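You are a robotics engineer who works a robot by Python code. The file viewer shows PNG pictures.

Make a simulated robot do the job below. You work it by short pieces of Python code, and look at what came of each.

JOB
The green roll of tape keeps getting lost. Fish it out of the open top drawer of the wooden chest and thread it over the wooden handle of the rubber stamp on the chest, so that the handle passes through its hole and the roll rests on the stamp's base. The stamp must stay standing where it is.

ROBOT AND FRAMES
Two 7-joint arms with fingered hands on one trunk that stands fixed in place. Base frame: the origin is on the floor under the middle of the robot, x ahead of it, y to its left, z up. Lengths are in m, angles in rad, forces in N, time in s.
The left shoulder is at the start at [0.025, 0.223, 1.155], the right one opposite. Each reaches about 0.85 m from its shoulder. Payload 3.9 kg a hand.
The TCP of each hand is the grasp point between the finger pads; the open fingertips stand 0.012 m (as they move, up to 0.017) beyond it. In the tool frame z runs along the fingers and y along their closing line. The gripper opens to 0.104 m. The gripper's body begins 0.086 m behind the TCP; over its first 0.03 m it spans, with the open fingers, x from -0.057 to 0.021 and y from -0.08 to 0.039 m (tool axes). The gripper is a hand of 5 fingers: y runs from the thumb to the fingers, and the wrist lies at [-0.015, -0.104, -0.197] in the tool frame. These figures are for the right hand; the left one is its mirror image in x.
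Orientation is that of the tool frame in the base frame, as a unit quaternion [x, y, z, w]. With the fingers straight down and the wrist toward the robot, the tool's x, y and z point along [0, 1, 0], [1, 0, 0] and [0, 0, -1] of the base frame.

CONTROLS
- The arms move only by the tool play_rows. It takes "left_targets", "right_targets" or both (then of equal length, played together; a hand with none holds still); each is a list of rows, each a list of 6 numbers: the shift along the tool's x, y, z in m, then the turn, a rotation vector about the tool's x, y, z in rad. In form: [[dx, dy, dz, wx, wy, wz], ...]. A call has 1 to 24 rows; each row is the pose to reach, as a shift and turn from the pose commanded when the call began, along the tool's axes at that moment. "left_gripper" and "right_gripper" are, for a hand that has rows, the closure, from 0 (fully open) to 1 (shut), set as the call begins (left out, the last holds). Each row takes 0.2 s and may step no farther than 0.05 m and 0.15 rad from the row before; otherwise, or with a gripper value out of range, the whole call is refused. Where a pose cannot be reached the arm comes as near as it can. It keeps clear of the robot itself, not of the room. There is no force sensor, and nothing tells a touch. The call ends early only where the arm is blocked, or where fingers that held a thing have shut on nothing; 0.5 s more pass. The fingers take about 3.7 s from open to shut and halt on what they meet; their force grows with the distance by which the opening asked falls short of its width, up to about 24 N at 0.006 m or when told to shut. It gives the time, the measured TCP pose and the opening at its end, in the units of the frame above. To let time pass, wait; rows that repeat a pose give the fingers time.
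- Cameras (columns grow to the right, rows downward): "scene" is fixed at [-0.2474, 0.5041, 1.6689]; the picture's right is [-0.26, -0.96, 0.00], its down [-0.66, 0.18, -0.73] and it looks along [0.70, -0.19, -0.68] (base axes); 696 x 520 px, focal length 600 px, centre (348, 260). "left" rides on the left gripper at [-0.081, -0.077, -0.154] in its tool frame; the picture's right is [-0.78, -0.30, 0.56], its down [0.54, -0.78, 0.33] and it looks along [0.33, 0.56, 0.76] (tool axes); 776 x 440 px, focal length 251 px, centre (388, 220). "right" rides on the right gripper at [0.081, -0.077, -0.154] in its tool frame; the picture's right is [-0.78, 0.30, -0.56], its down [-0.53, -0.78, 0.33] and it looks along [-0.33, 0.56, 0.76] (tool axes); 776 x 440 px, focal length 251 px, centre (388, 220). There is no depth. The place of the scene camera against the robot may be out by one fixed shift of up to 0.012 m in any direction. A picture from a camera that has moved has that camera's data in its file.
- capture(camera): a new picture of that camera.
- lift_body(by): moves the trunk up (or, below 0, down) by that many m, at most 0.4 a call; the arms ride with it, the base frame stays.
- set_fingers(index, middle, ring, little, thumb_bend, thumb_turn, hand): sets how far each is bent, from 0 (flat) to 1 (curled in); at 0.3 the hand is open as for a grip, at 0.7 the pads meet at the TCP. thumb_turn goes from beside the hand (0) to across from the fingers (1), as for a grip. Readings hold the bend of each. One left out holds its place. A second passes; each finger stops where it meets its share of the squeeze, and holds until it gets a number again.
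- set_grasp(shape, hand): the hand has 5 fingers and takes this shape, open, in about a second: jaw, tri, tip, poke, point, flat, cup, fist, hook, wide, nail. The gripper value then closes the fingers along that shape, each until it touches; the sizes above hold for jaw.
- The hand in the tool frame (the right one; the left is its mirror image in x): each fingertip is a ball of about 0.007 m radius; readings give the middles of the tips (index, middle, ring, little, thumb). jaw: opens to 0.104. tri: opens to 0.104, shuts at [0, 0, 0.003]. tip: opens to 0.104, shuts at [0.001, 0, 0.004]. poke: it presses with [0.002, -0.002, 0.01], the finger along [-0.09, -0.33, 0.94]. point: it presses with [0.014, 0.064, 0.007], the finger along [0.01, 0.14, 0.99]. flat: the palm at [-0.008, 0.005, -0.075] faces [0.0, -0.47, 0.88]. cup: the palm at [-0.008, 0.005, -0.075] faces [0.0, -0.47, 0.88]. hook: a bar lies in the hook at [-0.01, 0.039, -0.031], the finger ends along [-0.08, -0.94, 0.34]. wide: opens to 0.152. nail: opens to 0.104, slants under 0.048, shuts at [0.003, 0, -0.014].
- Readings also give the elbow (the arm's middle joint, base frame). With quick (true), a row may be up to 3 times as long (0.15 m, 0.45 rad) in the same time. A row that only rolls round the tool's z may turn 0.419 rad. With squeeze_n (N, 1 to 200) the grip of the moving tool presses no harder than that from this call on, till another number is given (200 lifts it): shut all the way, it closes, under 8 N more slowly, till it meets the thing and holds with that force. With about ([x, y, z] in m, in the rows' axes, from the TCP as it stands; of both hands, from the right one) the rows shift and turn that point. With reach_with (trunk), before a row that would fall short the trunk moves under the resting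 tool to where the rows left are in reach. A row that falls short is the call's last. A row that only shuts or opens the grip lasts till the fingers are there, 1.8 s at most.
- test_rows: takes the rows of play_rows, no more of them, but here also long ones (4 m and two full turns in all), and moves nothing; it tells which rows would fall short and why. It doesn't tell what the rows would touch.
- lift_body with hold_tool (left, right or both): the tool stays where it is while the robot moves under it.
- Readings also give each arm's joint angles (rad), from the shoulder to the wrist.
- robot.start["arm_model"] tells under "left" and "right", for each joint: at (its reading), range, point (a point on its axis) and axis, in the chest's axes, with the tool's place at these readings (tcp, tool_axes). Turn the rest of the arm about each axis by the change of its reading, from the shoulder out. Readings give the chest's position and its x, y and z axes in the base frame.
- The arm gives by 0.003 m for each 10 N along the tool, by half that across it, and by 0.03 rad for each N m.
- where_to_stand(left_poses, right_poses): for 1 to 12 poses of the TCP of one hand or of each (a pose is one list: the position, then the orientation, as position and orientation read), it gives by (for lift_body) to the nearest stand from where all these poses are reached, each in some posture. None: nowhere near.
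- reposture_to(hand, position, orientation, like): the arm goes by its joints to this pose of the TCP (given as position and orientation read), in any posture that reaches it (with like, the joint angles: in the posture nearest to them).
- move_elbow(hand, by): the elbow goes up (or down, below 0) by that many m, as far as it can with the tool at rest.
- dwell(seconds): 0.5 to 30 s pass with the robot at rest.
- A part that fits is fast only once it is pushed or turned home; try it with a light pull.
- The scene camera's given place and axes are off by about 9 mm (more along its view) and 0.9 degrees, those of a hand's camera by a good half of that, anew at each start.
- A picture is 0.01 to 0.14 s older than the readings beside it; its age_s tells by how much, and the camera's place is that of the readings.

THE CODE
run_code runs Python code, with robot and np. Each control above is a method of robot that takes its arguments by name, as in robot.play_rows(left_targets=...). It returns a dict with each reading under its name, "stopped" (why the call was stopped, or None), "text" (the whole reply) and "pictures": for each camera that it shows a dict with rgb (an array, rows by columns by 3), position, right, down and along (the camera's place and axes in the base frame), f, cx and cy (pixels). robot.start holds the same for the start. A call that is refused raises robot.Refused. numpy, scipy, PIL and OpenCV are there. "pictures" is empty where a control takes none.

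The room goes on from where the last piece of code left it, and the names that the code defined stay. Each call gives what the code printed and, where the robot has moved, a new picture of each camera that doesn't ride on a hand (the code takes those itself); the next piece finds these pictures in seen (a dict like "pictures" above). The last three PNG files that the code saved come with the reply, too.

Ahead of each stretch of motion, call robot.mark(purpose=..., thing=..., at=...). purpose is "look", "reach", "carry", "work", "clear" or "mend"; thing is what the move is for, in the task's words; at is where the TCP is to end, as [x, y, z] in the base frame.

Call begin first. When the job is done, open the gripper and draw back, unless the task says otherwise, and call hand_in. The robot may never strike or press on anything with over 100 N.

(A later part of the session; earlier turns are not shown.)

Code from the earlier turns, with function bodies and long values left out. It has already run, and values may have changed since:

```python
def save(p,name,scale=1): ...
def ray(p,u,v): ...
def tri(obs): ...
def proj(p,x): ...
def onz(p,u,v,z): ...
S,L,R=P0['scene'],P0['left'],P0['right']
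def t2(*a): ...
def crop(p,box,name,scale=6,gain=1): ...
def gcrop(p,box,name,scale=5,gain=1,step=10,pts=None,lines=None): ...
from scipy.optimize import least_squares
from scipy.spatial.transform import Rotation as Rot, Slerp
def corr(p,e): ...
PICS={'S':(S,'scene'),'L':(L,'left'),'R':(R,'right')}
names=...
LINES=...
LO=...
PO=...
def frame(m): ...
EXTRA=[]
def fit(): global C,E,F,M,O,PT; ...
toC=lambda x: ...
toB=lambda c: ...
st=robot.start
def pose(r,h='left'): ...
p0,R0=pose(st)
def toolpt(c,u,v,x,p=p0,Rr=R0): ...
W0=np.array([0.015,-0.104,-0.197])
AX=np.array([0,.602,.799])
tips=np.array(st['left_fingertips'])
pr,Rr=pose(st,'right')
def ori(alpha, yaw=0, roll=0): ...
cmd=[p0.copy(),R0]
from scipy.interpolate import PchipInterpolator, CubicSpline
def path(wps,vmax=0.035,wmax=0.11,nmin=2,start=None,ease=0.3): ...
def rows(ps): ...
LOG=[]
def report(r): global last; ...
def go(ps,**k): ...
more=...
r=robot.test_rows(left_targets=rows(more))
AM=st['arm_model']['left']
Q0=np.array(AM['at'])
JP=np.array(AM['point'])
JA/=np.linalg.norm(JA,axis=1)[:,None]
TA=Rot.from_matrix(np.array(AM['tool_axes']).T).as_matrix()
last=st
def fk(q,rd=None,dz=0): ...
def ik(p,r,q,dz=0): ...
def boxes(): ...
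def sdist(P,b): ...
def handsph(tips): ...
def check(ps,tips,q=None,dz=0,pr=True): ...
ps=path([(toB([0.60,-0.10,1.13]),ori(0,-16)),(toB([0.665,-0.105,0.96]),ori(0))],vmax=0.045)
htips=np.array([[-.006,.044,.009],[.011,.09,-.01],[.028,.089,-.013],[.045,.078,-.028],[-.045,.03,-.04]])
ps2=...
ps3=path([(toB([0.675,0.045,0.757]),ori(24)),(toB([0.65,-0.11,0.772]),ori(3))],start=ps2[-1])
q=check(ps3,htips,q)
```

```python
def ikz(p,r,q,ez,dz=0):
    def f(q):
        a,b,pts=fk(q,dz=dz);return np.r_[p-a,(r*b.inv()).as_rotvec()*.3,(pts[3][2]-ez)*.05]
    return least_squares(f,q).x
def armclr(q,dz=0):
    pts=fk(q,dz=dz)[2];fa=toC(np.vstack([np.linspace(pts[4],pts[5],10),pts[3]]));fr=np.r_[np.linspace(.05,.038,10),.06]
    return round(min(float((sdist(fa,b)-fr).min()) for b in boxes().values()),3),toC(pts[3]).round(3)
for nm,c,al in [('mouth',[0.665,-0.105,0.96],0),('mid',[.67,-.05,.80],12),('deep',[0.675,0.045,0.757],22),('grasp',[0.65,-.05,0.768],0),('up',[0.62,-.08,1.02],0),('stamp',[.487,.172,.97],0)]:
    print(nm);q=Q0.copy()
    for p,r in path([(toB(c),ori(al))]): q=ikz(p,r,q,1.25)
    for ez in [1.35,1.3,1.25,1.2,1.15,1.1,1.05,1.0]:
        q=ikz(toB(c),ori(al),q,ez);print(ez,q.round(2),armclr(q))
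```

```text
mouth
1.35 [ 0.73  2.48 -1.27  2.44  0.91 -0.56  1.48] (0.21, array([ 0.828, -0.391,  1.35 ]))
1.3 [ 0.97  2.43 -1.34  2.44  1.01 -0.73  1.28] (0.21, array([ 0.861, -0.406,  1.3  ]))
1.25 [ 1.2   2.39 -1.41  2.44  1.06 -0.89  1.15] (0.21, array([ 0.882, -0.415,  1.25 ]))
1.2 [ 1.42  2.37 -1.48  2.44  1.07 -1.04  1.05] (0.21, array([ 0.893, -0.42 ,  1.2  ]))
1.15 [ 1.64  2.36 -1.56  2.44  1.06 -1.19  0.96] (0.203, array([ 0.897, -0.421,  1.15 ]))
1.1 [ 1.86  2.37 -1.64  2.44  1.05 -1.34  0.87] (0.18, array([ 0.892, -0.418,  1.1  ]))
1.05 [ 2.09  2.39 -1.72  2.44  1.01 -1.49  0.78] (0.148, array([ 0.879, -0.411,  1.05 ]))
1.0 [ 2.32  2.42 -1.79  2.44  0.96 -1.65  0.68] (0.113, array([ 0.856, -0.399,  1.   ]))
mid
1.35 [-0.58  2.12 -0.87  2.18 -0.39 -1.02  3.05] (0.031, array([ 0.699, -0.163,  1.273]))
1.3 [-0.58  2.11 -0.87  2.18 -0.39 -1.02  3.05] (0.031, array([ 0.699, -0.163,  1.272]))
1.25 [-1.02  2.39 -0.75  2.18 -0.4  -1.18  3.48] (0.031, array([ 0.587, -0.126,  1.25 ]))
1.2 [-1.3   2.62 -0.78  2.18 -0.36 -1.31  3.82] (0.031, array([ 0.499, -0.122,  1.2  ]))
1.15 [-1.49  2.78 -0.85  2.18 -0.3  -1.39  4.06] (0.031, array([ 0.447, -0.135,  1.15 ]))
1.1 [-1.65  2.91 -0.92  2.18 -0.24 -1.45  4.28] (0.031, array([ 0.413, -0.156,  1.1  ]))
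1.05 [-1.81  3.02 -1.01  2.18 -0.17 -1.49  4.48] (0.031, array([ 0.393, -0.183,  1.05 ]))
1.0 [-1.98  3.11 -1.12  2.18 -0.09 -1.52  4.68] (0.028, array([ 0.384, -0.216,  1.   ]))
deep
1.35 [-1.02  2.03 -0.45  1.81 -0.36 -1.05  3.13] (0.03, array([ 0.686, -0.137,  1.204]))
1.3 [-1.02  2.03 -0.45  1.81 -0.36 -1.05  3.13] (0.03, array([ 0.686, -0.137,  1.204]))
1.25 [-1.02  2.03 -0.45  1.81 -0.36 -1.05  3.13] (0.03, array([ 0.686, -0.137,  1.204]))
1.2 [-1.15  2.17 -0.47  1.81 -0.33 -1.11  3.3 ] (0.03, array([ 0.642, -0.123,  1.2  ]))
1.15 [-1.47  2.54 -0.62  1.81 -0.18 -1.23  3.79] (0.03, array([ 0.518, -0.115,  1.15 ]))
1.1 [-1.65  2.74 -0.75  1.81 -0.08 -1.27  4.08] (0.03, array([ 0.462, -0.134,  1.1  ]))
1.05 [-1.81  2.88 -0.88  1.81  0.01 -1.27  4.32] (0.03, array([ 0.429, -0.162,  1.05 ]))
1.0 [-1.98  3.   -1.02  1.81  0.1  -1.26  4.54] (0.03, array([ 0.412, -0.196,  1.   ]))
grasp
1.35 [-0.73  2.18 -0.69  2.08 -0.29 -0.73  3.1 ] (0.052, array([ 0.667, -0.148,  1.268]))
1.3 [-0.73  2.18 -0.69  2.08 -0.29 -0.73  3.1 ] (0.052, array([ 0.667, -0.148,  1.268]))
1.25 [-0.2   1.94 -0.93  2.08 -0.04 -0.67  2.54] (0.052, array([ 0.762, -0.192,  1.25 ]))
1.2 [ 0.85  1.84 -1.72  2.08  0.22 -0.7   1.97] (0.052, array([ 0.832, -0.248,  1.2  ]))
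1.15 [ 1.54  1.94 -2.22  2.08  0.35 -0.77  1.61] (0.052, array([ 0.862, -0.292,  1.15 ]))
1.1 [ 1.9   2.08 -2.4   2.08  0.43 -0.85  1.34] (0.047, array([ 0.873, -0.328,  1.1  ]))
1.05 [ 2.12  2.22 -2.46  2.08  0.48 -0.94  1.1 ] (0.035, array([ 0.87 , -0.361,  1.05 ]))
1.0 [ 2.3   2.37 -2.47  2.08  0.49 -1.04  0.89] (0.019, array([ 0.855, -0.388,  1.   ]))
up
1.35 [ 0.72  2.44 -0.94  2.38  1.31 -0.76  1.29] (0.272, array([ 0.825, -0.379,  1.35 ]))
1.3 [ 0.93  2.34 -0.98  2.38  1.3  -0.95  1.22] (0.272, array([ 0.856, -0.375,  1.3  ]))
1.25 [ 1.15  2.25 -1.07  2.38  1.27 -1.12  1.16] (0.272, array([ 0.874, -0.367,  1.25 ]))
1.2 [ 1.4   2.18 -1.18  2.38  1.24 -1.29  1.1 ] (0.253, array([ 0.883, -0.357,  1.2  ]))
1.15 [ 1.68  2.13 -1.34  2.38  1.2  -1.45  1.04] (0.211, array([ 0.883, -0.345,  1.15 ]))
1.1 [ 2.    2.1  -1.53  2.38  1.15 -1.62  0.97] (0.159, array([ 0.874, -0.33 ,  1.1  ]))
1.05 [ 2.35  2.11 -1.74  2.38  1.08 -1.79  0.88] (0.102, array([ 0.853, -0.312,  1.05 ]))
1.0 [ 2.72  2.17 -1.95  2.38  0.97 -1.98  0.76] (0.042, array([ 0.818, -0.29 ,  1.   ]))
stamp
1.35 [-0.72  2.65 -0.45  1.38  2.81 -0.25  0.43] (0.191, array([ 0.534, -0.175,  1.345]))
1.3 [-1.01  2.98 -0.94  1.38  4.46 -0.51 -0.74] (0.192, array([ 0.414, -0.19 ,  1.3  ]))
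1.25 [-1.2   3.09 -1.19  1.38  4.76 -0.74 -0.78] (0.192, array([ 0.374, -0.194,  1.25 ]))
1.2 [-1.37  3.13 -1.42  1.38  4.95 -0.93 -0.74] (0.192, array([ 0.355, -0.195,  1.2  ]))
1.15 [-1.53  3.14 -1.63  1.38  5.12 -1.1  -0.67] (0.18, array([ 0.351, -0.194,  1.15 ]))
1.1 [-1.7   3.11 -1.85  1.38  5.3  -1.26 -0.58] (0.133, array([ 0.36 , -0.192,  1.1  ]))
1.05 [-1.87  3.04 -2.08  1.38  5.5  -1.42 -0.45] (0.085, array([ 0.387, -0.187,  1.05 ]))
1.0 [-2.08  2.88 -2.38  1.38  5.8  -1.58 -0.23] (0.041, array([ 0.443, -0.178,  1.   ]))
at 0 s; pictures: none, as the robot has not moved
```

```python
more=ps+[(toB([0.665,-0.11,0.87]),ori(0)),(toB([0.67,-0.05,0.80]),ori(9)),(toB([0.675,0.045,0.778]),ori(22)),(toB([0.675,0.045,0.756]),ori(22)),(toB([0.65,-0.09,0.77]),ori(0)),(toB([0.65,-0.05,0.77]),ori(0)),(toB([0.64,-0.09,0.9]),ori(0)),(toB([0.60,-0.08,1.02]),ori(0)),(toB([0.487,0.172,1.06]),ori(0)),(toB([0.487,0.172,0.965]),ori(0))]
r=robot.test_rows(left_targets=rows(more));print(r['text'])
q=np.array([1.54,1.94,-2.22,2.08,0.35,-0.77,1.61])
for ez in [1.18,1.15,1.1,1.05,1.0,.95]:
    q=ikz(toB([0.675,0.045,0.757]),ori(22),q,ez);print(ez,q.round(2),armclr(q))
q=np.array([0.0,1.2,.5,2.08,0.9,-0.77,0])
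for ez in [1.18,1.15,1.1,1.05,1.0,.95]:
    q=ikz(toB([0.675,0.045,0.757]),ori(22),q,ez);print(ez,q.round(2),armclr(q))
```

```text
every row is in reach
left fingertips at the last pose, as now bent (base frame): [[0.559, 0.636, 0.964], [0.548, 0.649, 0.963], [0.537, 0.662, 0.967], [0.524, 0.67, 0.986], [0.473, 0.557, 0.965]]
1.18 [-0.19  1.71 -0.92  1.81 -0.4  -0.9   2.67] (0.03, array([ 0.786, -0.194,  1.18 ]))
1.15 [ 1.36  1.72 -2.28  1.81 -0.38 -0.82  2.4 ] (0.027, array([ 0.825, -0.233,  1.15 ]))
1.1 [ 1.98  1.93 -2.67  1.81 -0.31 -0.72  2.04] (0.021, array([ 0.854, -0.285,  1.1  ]))
1.05 [ 2.2   2.12 -2.69  1.81 -0.2  -0.67  1.69] (0.007, array([ 0.86 , -0.328,  1.05 ]))
1.0 [ 2.35  2.3  -2.64  1.81 -0.07 -0.64  1.33] (-0.018, array([ 0.849, -0.364,  1.   ]))
0.95 [ 2.5   2.48 -2.56  1.81  0.07 -0.64  0.95] (-0.04, array([ 0.822, -0.394,  0.95 ]))
1.18 [-3.33  1.43  2.22  1.81 -0.4  -0.9   2.67] (0.03, array([ 0.786, -0.194,  1.18 ]))
1.15 [-1.78  1.42  0.86  1.81 -0.38 -0.82  2.4 ] (0.027, array([ 0.825, -0.233,  1.15 ]))
1.1 [-1.16  1.21  0.47  1.81 -0.31 -0.72  2.04] (0.021, array([ 0.854, -0.285,  1.1  ]))
1.05 [-0.94  1.02  0.46  1.81 -0.2  -0.67  1.69] (0.007, array([ 0.86 , -0.328,  1.05 ]))
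1.0 [-0.79  0.84  0.51  1.81 -0.07 -0.64  1.33] (-0.018, array([ 0.849, -0.364,  1.   ]))
0.95 [-0.64  0.66  0.58  1.81  0.07 -0.64  0.95] (-0.04, array([ 0.822, -0.394,  0.95 ]))
at 0 s; pictures: scene
```

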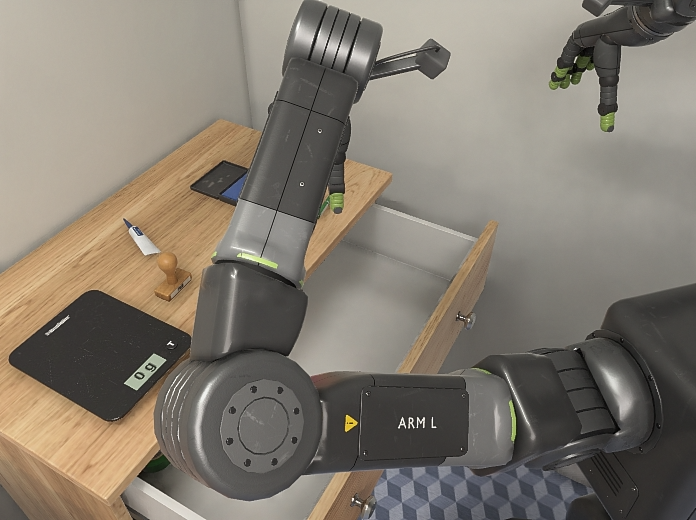

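```python
robot.mark(purpose='reach',thing='green roll of tape',at=[float(a) for a in ps[-1][0]])
r=go(ps)
print(r['pictures'].keys())
def snap(name):
    r=robot.capture(camera='left');PICS[name]=(r['pictures']['left'],'left');C[name]=corr(PICS[name][0],E['left']);return C[name]
L1=snap('L1');save(L1,'a.png',2)
```

```text
stopped None t 4.0 tcpC [ 0.6651 -0.1057  0.963 ] err [ 0.0001 -0.0007  0.003 ] [-0.0063  0.0004 -0.    ]
elbowC [ 0.8927 -0.4214  1.2005] q [1.428, 2.37, -1.477, 2.447, 1.066, -1.054, 1.056] open 0.1039 bend [0.3, 0.3, 0.3, 0.3, 0.3, 0.97] chest [-0.0155, 0.0018, 1.157]
tipsC
 [[ 0.6593 -0.0471  0.9607]
 [ 0.6755 -0.0474  0.9597]
 [ 0.693  -0.0459  0.9635]
 [ 0.7081 -0.0491  0.9819]
 [ 0.6653 -0.1648  0.9598]]
dict_keys([])
at 4 s; pictures: scene, a.png
```

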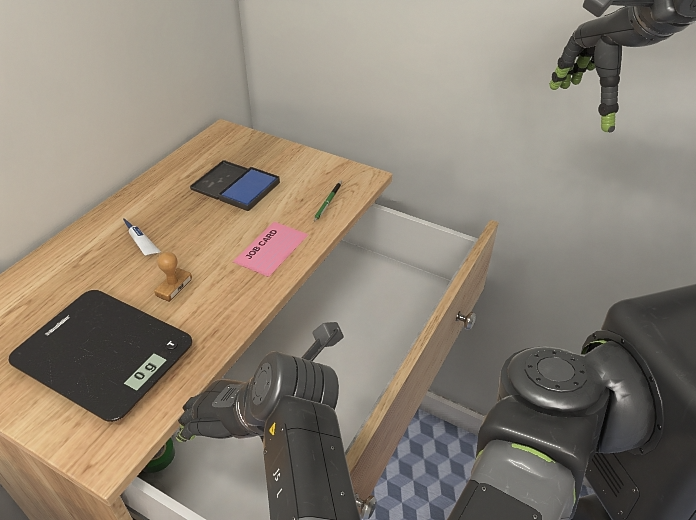

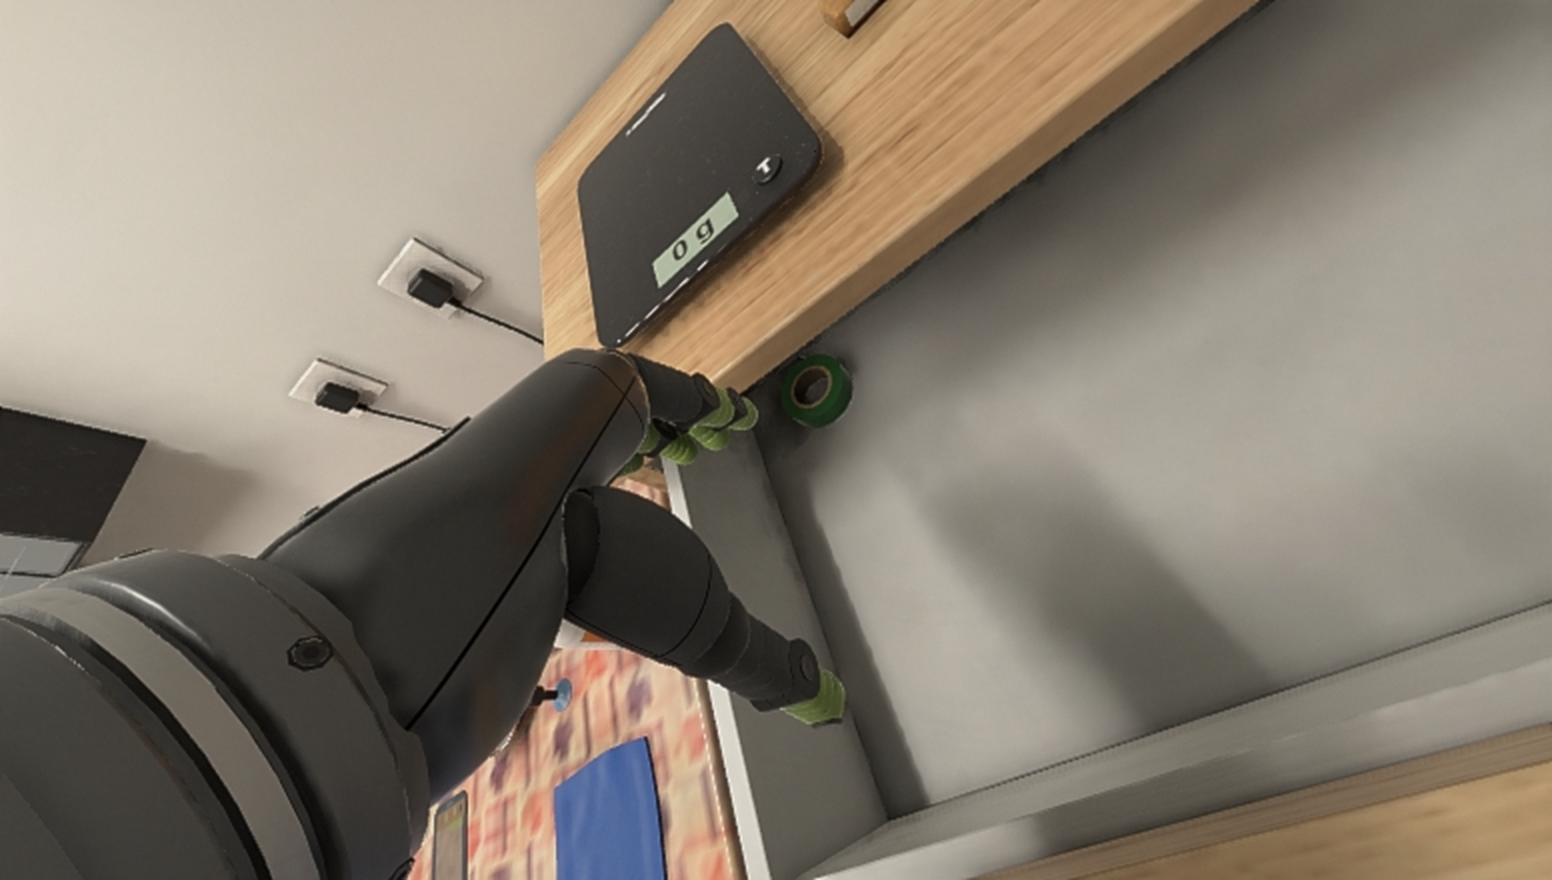

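```python
S1=seen['scene']
gcrop(L1,(370,160,450,230),'a.png',14,1.8)
gcrop(L1,(250,0,650,220),'b.png',4,1.2)
gcrop(L1,(320,200,776,440),'c.png',3,1.2)
```

```text
at 4 s; pictures: a.png, b.png, c.png
```

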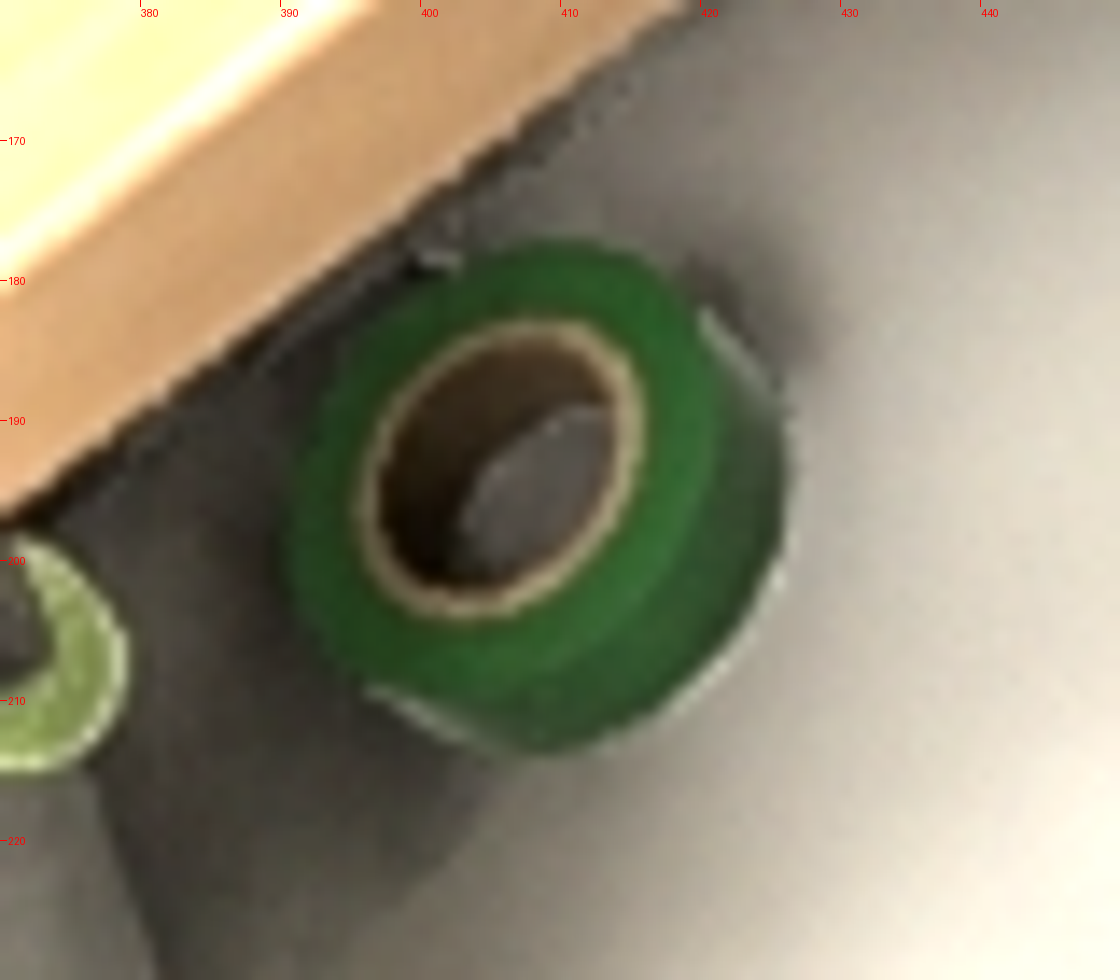

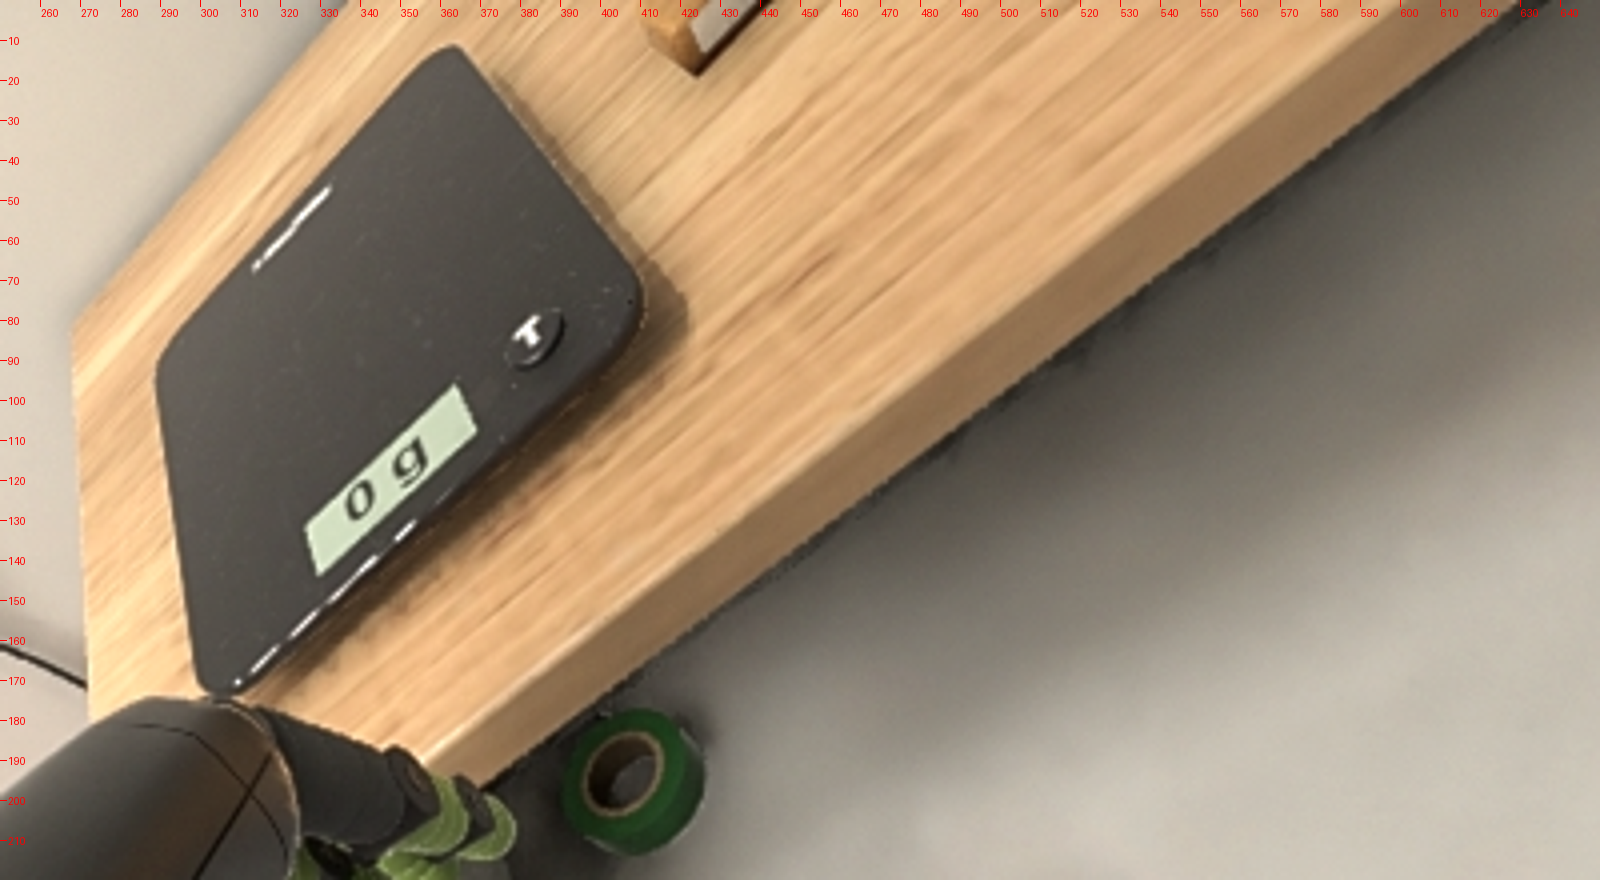

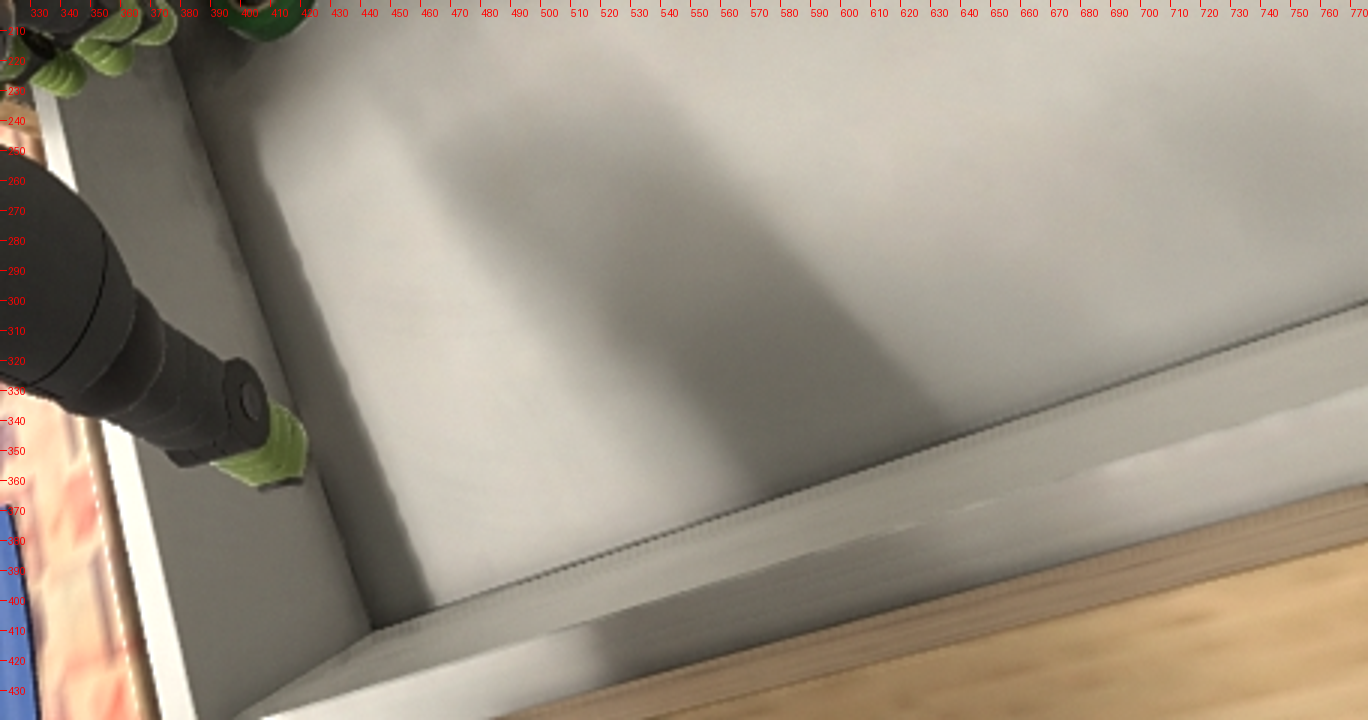

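```python
gcrop(S1,(125,390,225,480),'a.png',11,1.8)
gcrop(S1,(140,160,360,310),'b.png',6,1.1)
gcrop(L1,(395,0,455,30),'c.png',16,1.1)
```

```text
at 4 s; pictures: a.png, b.png, c.png
```

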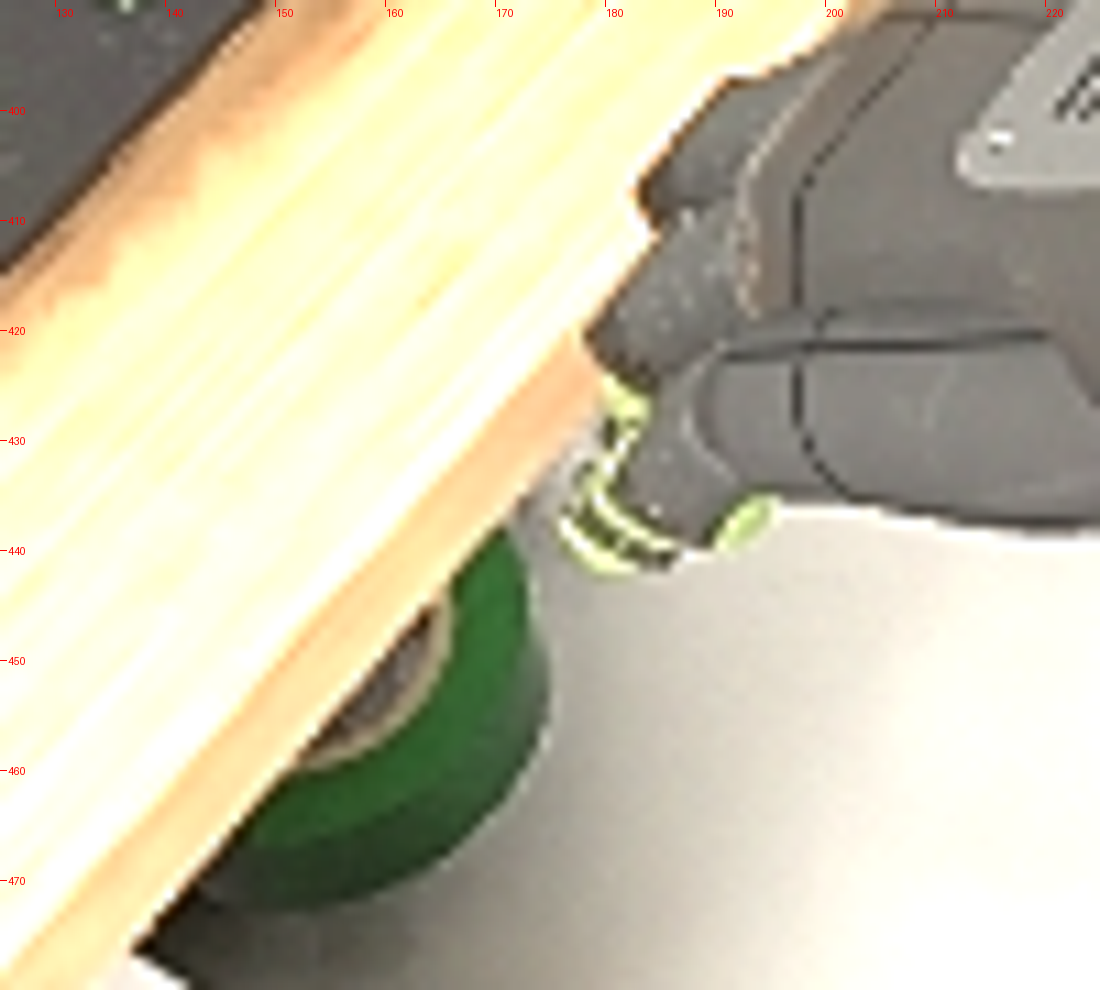

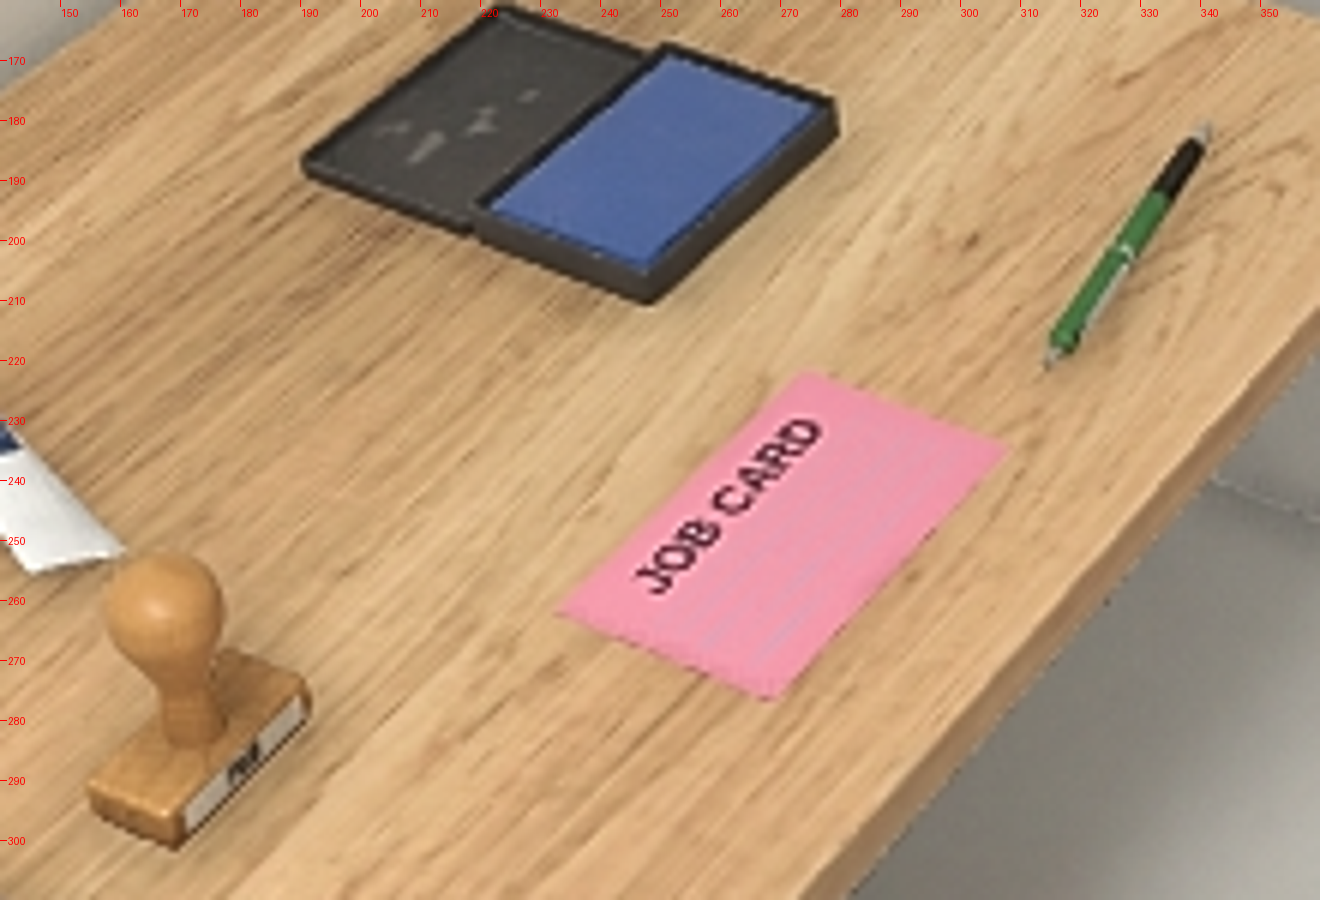

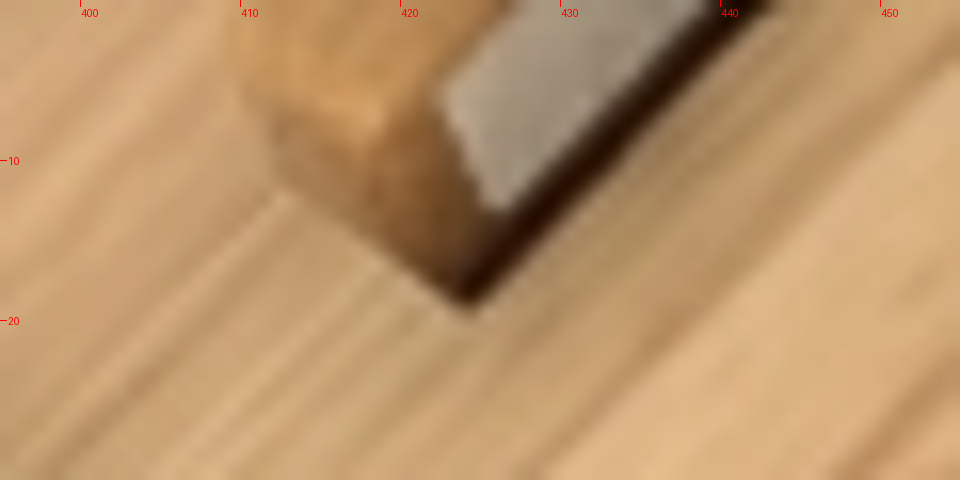

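```python
rd1=last
names.update(M);names.update(nf=-.212,tu=.678,tn=.093,tr=.031,tc=.019,ti=.016,tH=.019)
LINES['ff']=lambda m:((0,m['nf'],m['zb']),(1,0,0));LINES['ft']=lambda m:((0,m['nf'],m['zs']),(1,0,0));LINES['ft2']=lambda m:((0,m['ni'],m['zs']),(1,0,0))
LO+=[('L1','fu',[(370,180.5),(397,160),(550,42.5),(604,0)]),('L1','fl',[(370,197),(419,160),(631,0)]),('L1','be',[(267.5,80),(336.5,0)]),('L1','le',[(267.5,80),(272.3,180)]),
('L1','fll',[(376.5,215),(381.5,230),(444,410)]),('L1','sli',[(339.5,233),(364.5,346),(386,440)]),('L1','slo',[(332,233),(353.5,341),(374,440)]),('L1','ff',[(444,410),(776,300)]),('L1','ft',[(404,439.5),(776,329)]),('L1','ft2',[(483,440),(776,361)]),('L1','di',[(532,440),(776,380)]),
('S','fl',[(281,310),(136.8,476),(178.5,428)]),('S','fu',[(272.5,310),(176,420)])]
PO['c1'][0].append(('S',274,221.3));PO['c2'][0].append(('S',308.3,234.7));PO['c3'][0].append(('S',268.7,277));PO['c4'][0].append(('S',232.3,261.8))
PO['p1'][0].append(('S',251.7,168.5));PO['p2'][0].append(('S',275.8,177.3));PO['p3'][0].append(('S',247,205))
PO['d1'][0].append(('L1',326,131.5));PO['d2'][0].append(('L1',329.3,144.3))
PO['d3']=([('S',154.2,353.3),('L1',364,95.8)],None);PO['d4']=([('S',166.7,360),('L1',369.3,107.7)],None)
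PO['T']=([('S',170.5,343.5),('L1',382.3,82.5)],None)
PO['s1']=([('S',170.3,295),('L1',422.3,5.6)],None);PO['s2']=([('S',171.3,298.7),('L1',425.8,13.8)],None)
def circ(c,ctr,r,ax=None,N=120):
    a=np.linspace(0,2*np.pi,N);B=np.eye(3) if ax is None else ax
    return proj(c,np.array(ctr)+r*(np.outer(np.cos(a),B[:,0])+np.outer(np.sin(a),B[:,1])))
def cres(c,ctr,r,ps,ax=None):
    B=np.eye(3) if ax is None else ax;out=[]
    def g(u,v):
        o,d=ray(c,u,v);x=o+d*((ctr-o)@B[:,2])/(d@B[:,2]);return np.linalg.norm(x-ctr)-r
    for u,v in ps:
        a=g(u,v);out.append(a/np.hypot(g(u+.1,v)-a,g(u,v+.1)-a)*.1)
    return out
z=lambda box,s,ps:[(box[0]+x/s,box[1]+y/s) for x,y in ps]
TO=[('L1','tr',1,z((370,160),14,[(560,238),(660,270),(720,400),(690,540),(590,660),(470,702),(330,655),(282,530),(340,360),(450,275)])),
('L1','tc',1,z((370,160),14,[(540,317),(610,345),(644,425),(615,530),(540,600),(465,619),(390,590),(358,505),(385,410),(455,342)])),
('L1','ti',1,z((370,160),14,[(535,337),(595,365),(619,430),(592,515),(530,573),(465,591),(405,565),(379,500),(402,420),(465,358)])),
('L1','tr',0,z((370,160),14,[(788,490),(765,595),(680,700),(550,756)])),
('S','tr',1,z((125,390),11,[(505,535),(529,620),(495,725),(420,800),(330,838),(265,842)])),
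('S','tc',1,z((125,390),11,[(450,590),(447,660),(400,730),(300,771)])),
('S','ti',1,z((125,390),11,[(433,610),(425,660),(385,718),(310,757)])),
('S','tr',0,z((125,390),11,[(550,700),(505,800),(410,880),(300,911),(220,902)])),
('L','tr',0,[(406.5,375),(411,373),(414,368),(414.7,364.7)])]
def ftape(m,c,pt):
    o,Fm=frame(m);r=[]
    for k,rk,h,ps in TO: r+=cres(c[k],o+Fm@[m['tu'],m['tn'],m['zb']+h*m['tH']],m[rk],ps)
    return np.array(r)/.6
def ftips(m,c,pt):
    r=[]
    for k,rd in (('L',st),('L1',rd1)):
        p,q=pose(rd);r+=list((proj(c[k],p+q.apply(rd['left_fingertips'][:3]))-[(370.6,207),(357.5,217.3),(341.3,224.8)]).ravel()/1.5)
    r+=list((proj(c['S'],pr+Rr.apply(st['right_fingertips'][:3]))-[(553.7,84.5),(564.5,83.5),(575.5,79.5)]).ravel()/1.5)
    return r
EXTRA[:]=[ftape,ftips]
s=fit()
for k in PT: print(k,toC(PT[k]))
print(np.linalg.norm(PT['c1']-PT['c4']),np.linalg.norm(PT['c1']-PT['c2']))
o,d=ray(C['S'],167.4,261.6)
for h in (.05,.055,.06,.065,.07):
    x=onz(C['S'],167.4,261.6,M['H']+h);print(h,toC(x),'dia',19.6/599.6*((x-o)@C['S']['along'])*(d@C['S']['along']))
for u,v in [(154.5,290.3),(168,296),(191,273),(177.5,267.7)]: print(toC(onz(C['S'],u,v,M['H']+.02)))
report(last)
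```

```text
rms 0.7466254796376188 max 4.589861827021842
{'x0': (0.7233, 0.0016), 'y0': (0.1345, 0.0015), 'th': (0.7821, 0.0024), 'H': (0.9475, 0.0015), 'W': (0.7969, 0.0019), 'D': (0.4496, 0.0019), 't': (0.0188, 0.0007), 'no': (-0.2373, 0.0008), 'ni': (-0.2203, 0.0008), 'zf': (0.9212, 0.0018), 'uf': (0.011, 0.0016), 'ur': (0.0544, 0.0012), 'ul': (0.742, 0.0017), 'ws': (0.0124, 0.0005), 'zs': (0.8917, 0.0015), 'zb': (0.7666, 0.0019), 'nf': (-0.2079, 0.0009), 'tu': (0.6654, 0.0016), 'tn': (0.0914, 0.001), 'tr': (0.0314, 0.0004), 'tc': (0.0206, 0.0003), 'ti': (0.0174, 0.0004), 'tH': (0.0188, 0.0008)}
{'scene': array([-0.0108,  0.0011,  0.0045,  0.0031,  0.0141,  0.0025]), 'left': array([ 0.0026, -0.0006, -0.0037,  0.0032,  0.002 ,  0.0063]), 'right': array([-0.003 ,  0.0028, -0.0053, -0.0012, -0.0094,  0.0008])}
c1 [0.2523 0.1255 0.9475]
c2 [0.2529 0.0493 0.9475]
c3 [0.3798 0.0491 0.9475]
c4 [0.3801 0.1254 0.9475]
tb1 [0.4485 0.2611 0.9558]
tb2 [0.4228 0.2492 0.9494]
d1 [0.6685 0.0913 0.9671]
d2 [0.6687 0.0672 0.9668]
p1 [0.1465 0.2518 0.9602]
p2 [0.1455 0.1924 0.9569]
p3 [0.2482 0.1886 0.9604]
p4 [0.2463 0.2525 0.9588]
d3 [0.6079 0.0908 0.9673]
d4 [0.6083 0.0667 0.9671]
T [0.5834 0.0808 0.9697]
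s1 [0.5038 0.153  0.963 ]
s2 [0.5039 0.1533 0.9536]
0.12776114794681714 0.07618337199476836
0.05 [0.4711 0.1793 0.9975] dia 0.030426799665915463
0.055 [0.4747 0.1748 1.0025] dia 0.030198890666983613
0.06 [0.4783 0.1704 1.0075] dia 0.029970981668051778
0.065 [0.4819 0.1659 1.0125] dia 0.029743072669119935
0.07 [0.4855 0.1614 1.0175] dia 0.029515163670188093
[0.5115 0.1783 0.9675]
[0.5105 0.1508 0.9675]
[0.4514 0.1534 0.9675]
[0.4527 0.1813 0.9675]
stopped None t 4.0 tcpC [ 0.6536 -0.0996  0.963 ] err [ 0.0001 -0.0007  0.003 ] [-0.0063  0.0005 -0.    ]
elbowC [ 0.879  -0.417   1.2005] q [1.428, 2.37, -1.477, 2.447, 1.066, -1.054, 1.056] open 0.1039 bend [0.3, 0.3, 0.3, 0.3, 0.3, 0.97] chest [-0.0155, 0.0018, 1.157]
tipsC
 [[ 0.6482 -0.041   0.9607]
 [ 0.6644 -0.0414  0.9597]
 [ 0.6819 -0.04    0.9635]
 [ 0.6971 -0.0434  0.9819]
 [ 0.6534 -0.1587  0.9598]]
at 4 s; pictures: none, as the robot has not moved
```

```python
robot.mark(purpose='reach',thing='green roll of tape',at=[float(a) for a in toB([0.67,0.042,0.772])])
r=robot.set_fingers(hand='left',index=0.42,middle=0.15,ring=0.15,little=0.15,thumb_bend=0.0,thumb_turn=0.0)
report(r);print(np.array(r['left_fingertips']))
L2=snap('L2');save(L2,'a.png',2)
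```

```text
stopped None t 5.3 tcpC [ 0.6538 -0.0996  0.963 ] err [ 0.0002 -0.0007  0.003 ] [-0.0037  0.0015 -0.    ]
elbowC [ 0.879  -0.417   1.2005] q [1.428, 2.37, -1.477, 2.447, 1.066, -1.054, 1.056] open 0.1293 bend [0.3, 0.15, 0.15, 0.14, 0.0, 0.67] chest [-0.0155, 0.0018, 1.157]
tipsC
 [[ 0.6484 -0.041   0.9605]
 [ 0.6652 -0.0159  0.9662]
 [ 0.6837 -0.0191  0.9725]
 [ 0.7016 -0.0326  0.9907]
 [ 0.605  -0.1771  0.98  ]]
[[-0.0058  0.0586  0.0027]
 [ 0.0108  0.0838 -0.0029]
 [ 0.0294  0.0808 -0.0092]
 [ 0.0474  0.0675 -0.0274]
 [-0.0482 -0.0778 -0.0174]]
at 5 s; pictures: scene, a.png
```

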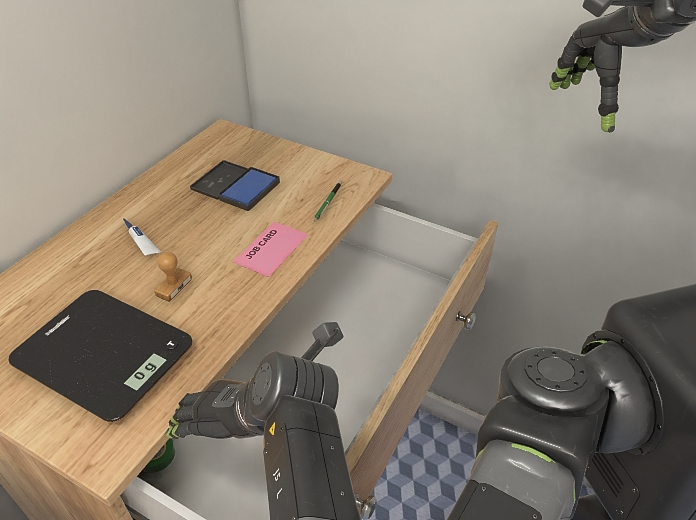

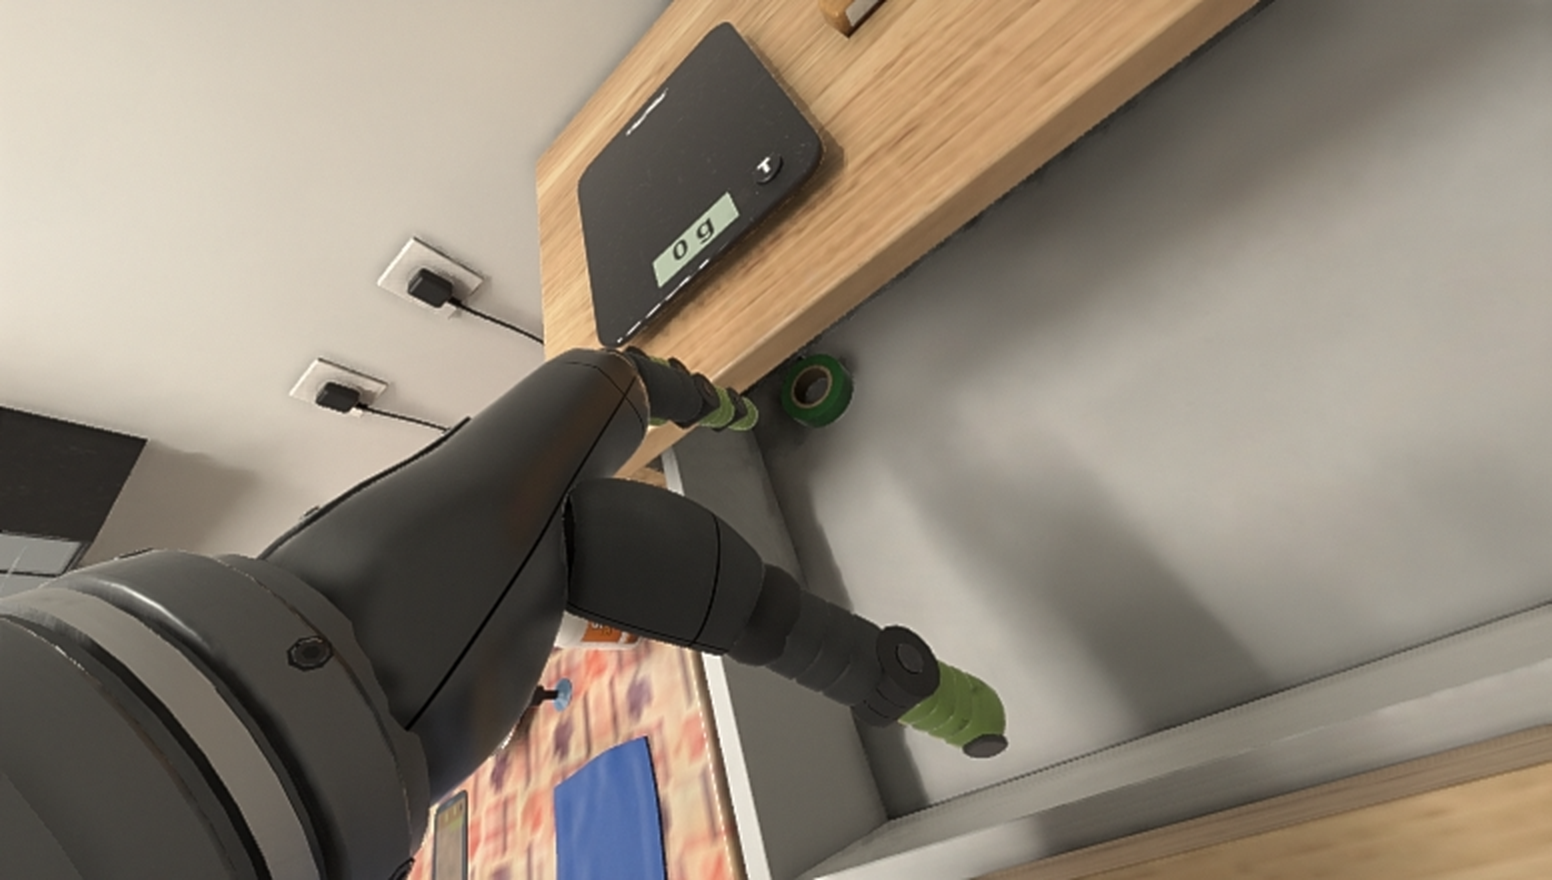

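```python
print(r['text'])
r=robot.capture(camera='left');print(r['text']);save(r['pictures']['left'],'a.png',2)
```

```text
clock: 5.3
left_position: [0.1919, 0.5281, 0.963]
left_orientation: [0.381, 0.925, 0.002, 0.0]
left_opening: 0.1293
left_shape: fingers
left_bend: [0.3, 0.15, 0.15, 0.14, 0.0, 0.67]
left_fingertips: [[-0.0058, 0.0586, 0.0027], [0.0108, 0.0838, -0.0029], [0.0294, 0.0808, -0.0092], [0.0474, 0.0675, -0.0274], [-0.0482, -0.0778, -0.0174]]
left_joint angles: [1.428, 2.37, -1.477, 2.447, 1.066, -1.054, 1.056]
left_elbow: [-0.192, 0.4642, 1.2005]
right_position: [0.368, 0.0129, 1.2807]
right_orientation: [0.707, 0.707, 0.001, 0.001]
right_opening: 0.1037
right_shape: jaw
right_bend: [0.3, 0.3, 0.3, 0.3, 0.3, 0.97]
right_fingertips: [[0.0061, 0.0579, 0.003], [-0.0106, 0.0589, 0.0037], [-0.0279, 0.0589, 0.0002], [-0.0428, 0.0571, -0.0186], [0.0005, -0.059, 0.0021]]
right_joint angles: [2.407, 0.272, -1.384, 1.649, -1.419, 1.78, -1.735]
right_elbow: [0.2485, -0.2932, 1.3828]
trunk travel left (down, up): [-0.271, 0.12]
chest position: [-0.0155, 0.0018, 1.157]
chest axes: [[0.9986, -0.0001, -0.0522], [0.0, 1.0, -0.0018], [0.0522, 0.0018, 0.9986]]
taken
at 5 s; pictures: a.png
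```

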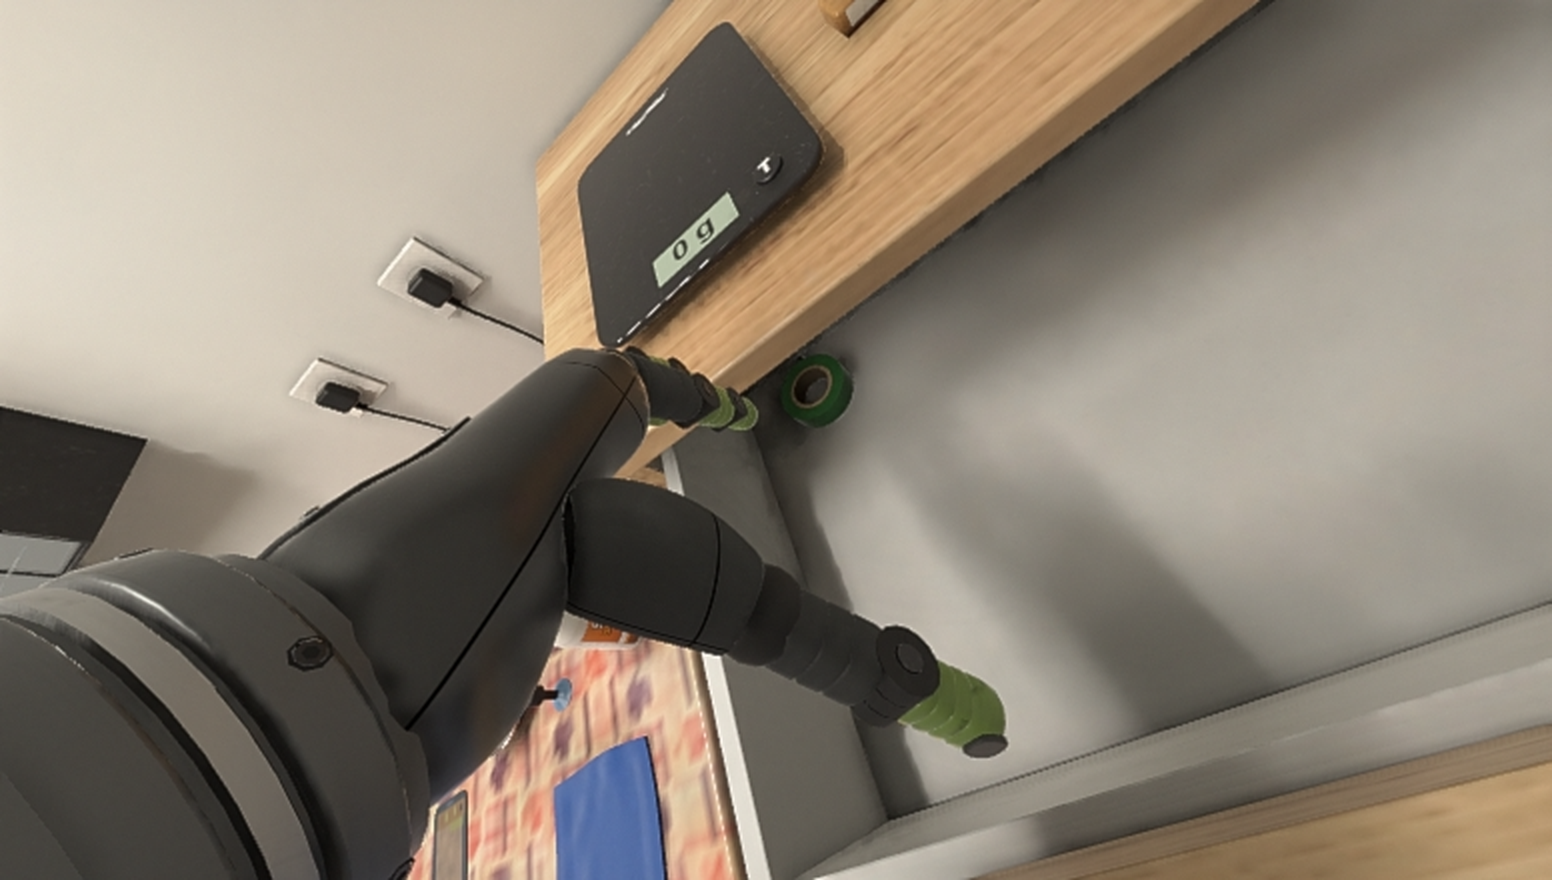

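```python
r=robot.set_fingers(hand='left',index=0.47,thumb_turn=0.1)
report(r);print(np.array(r['left_fingertips']))
L2=snap('L2');save(L2,'a.png',2)
```

```text
stopped None t 6.6 tcpC [ 0.6537 -0.0997  0.963 ] err [ 0.0001 -0.0008  0.003 ] [-0.0037  0.0015 -0.    ]
elbowC [ 0.879  -0.417   1.2005] q [1.428, 2.37, -1.477, 2.447, 1.066, -1.054, 1.056] open 0.132 bend [0.38, 0.15, 0.15, 0.14, 0.0, 0.4] chest [-0.0155, 0.0018, 1.157]
tipsC
 [[ 0.6468 -0.0517  0.9576]
 [ 0.6651 -0.016   0.9662]
 [ 0.6836 -0.0191  0.9725]
 [ 0.7015 -0.0326  0.9907]
 [ 0.5696 -0.1682  1.0048]]
[[-0.0072  0.0479  0.0056]
 [ 0.0108  0.0838 -0.0029]
 [ 0.0294  0.0808 -0.0092]
 [ 0.0474  0.0675 -0.0274]
 [-0.0835 -0.0689 -0.0422]]
at 7 s; pictures: scene, a.png
```

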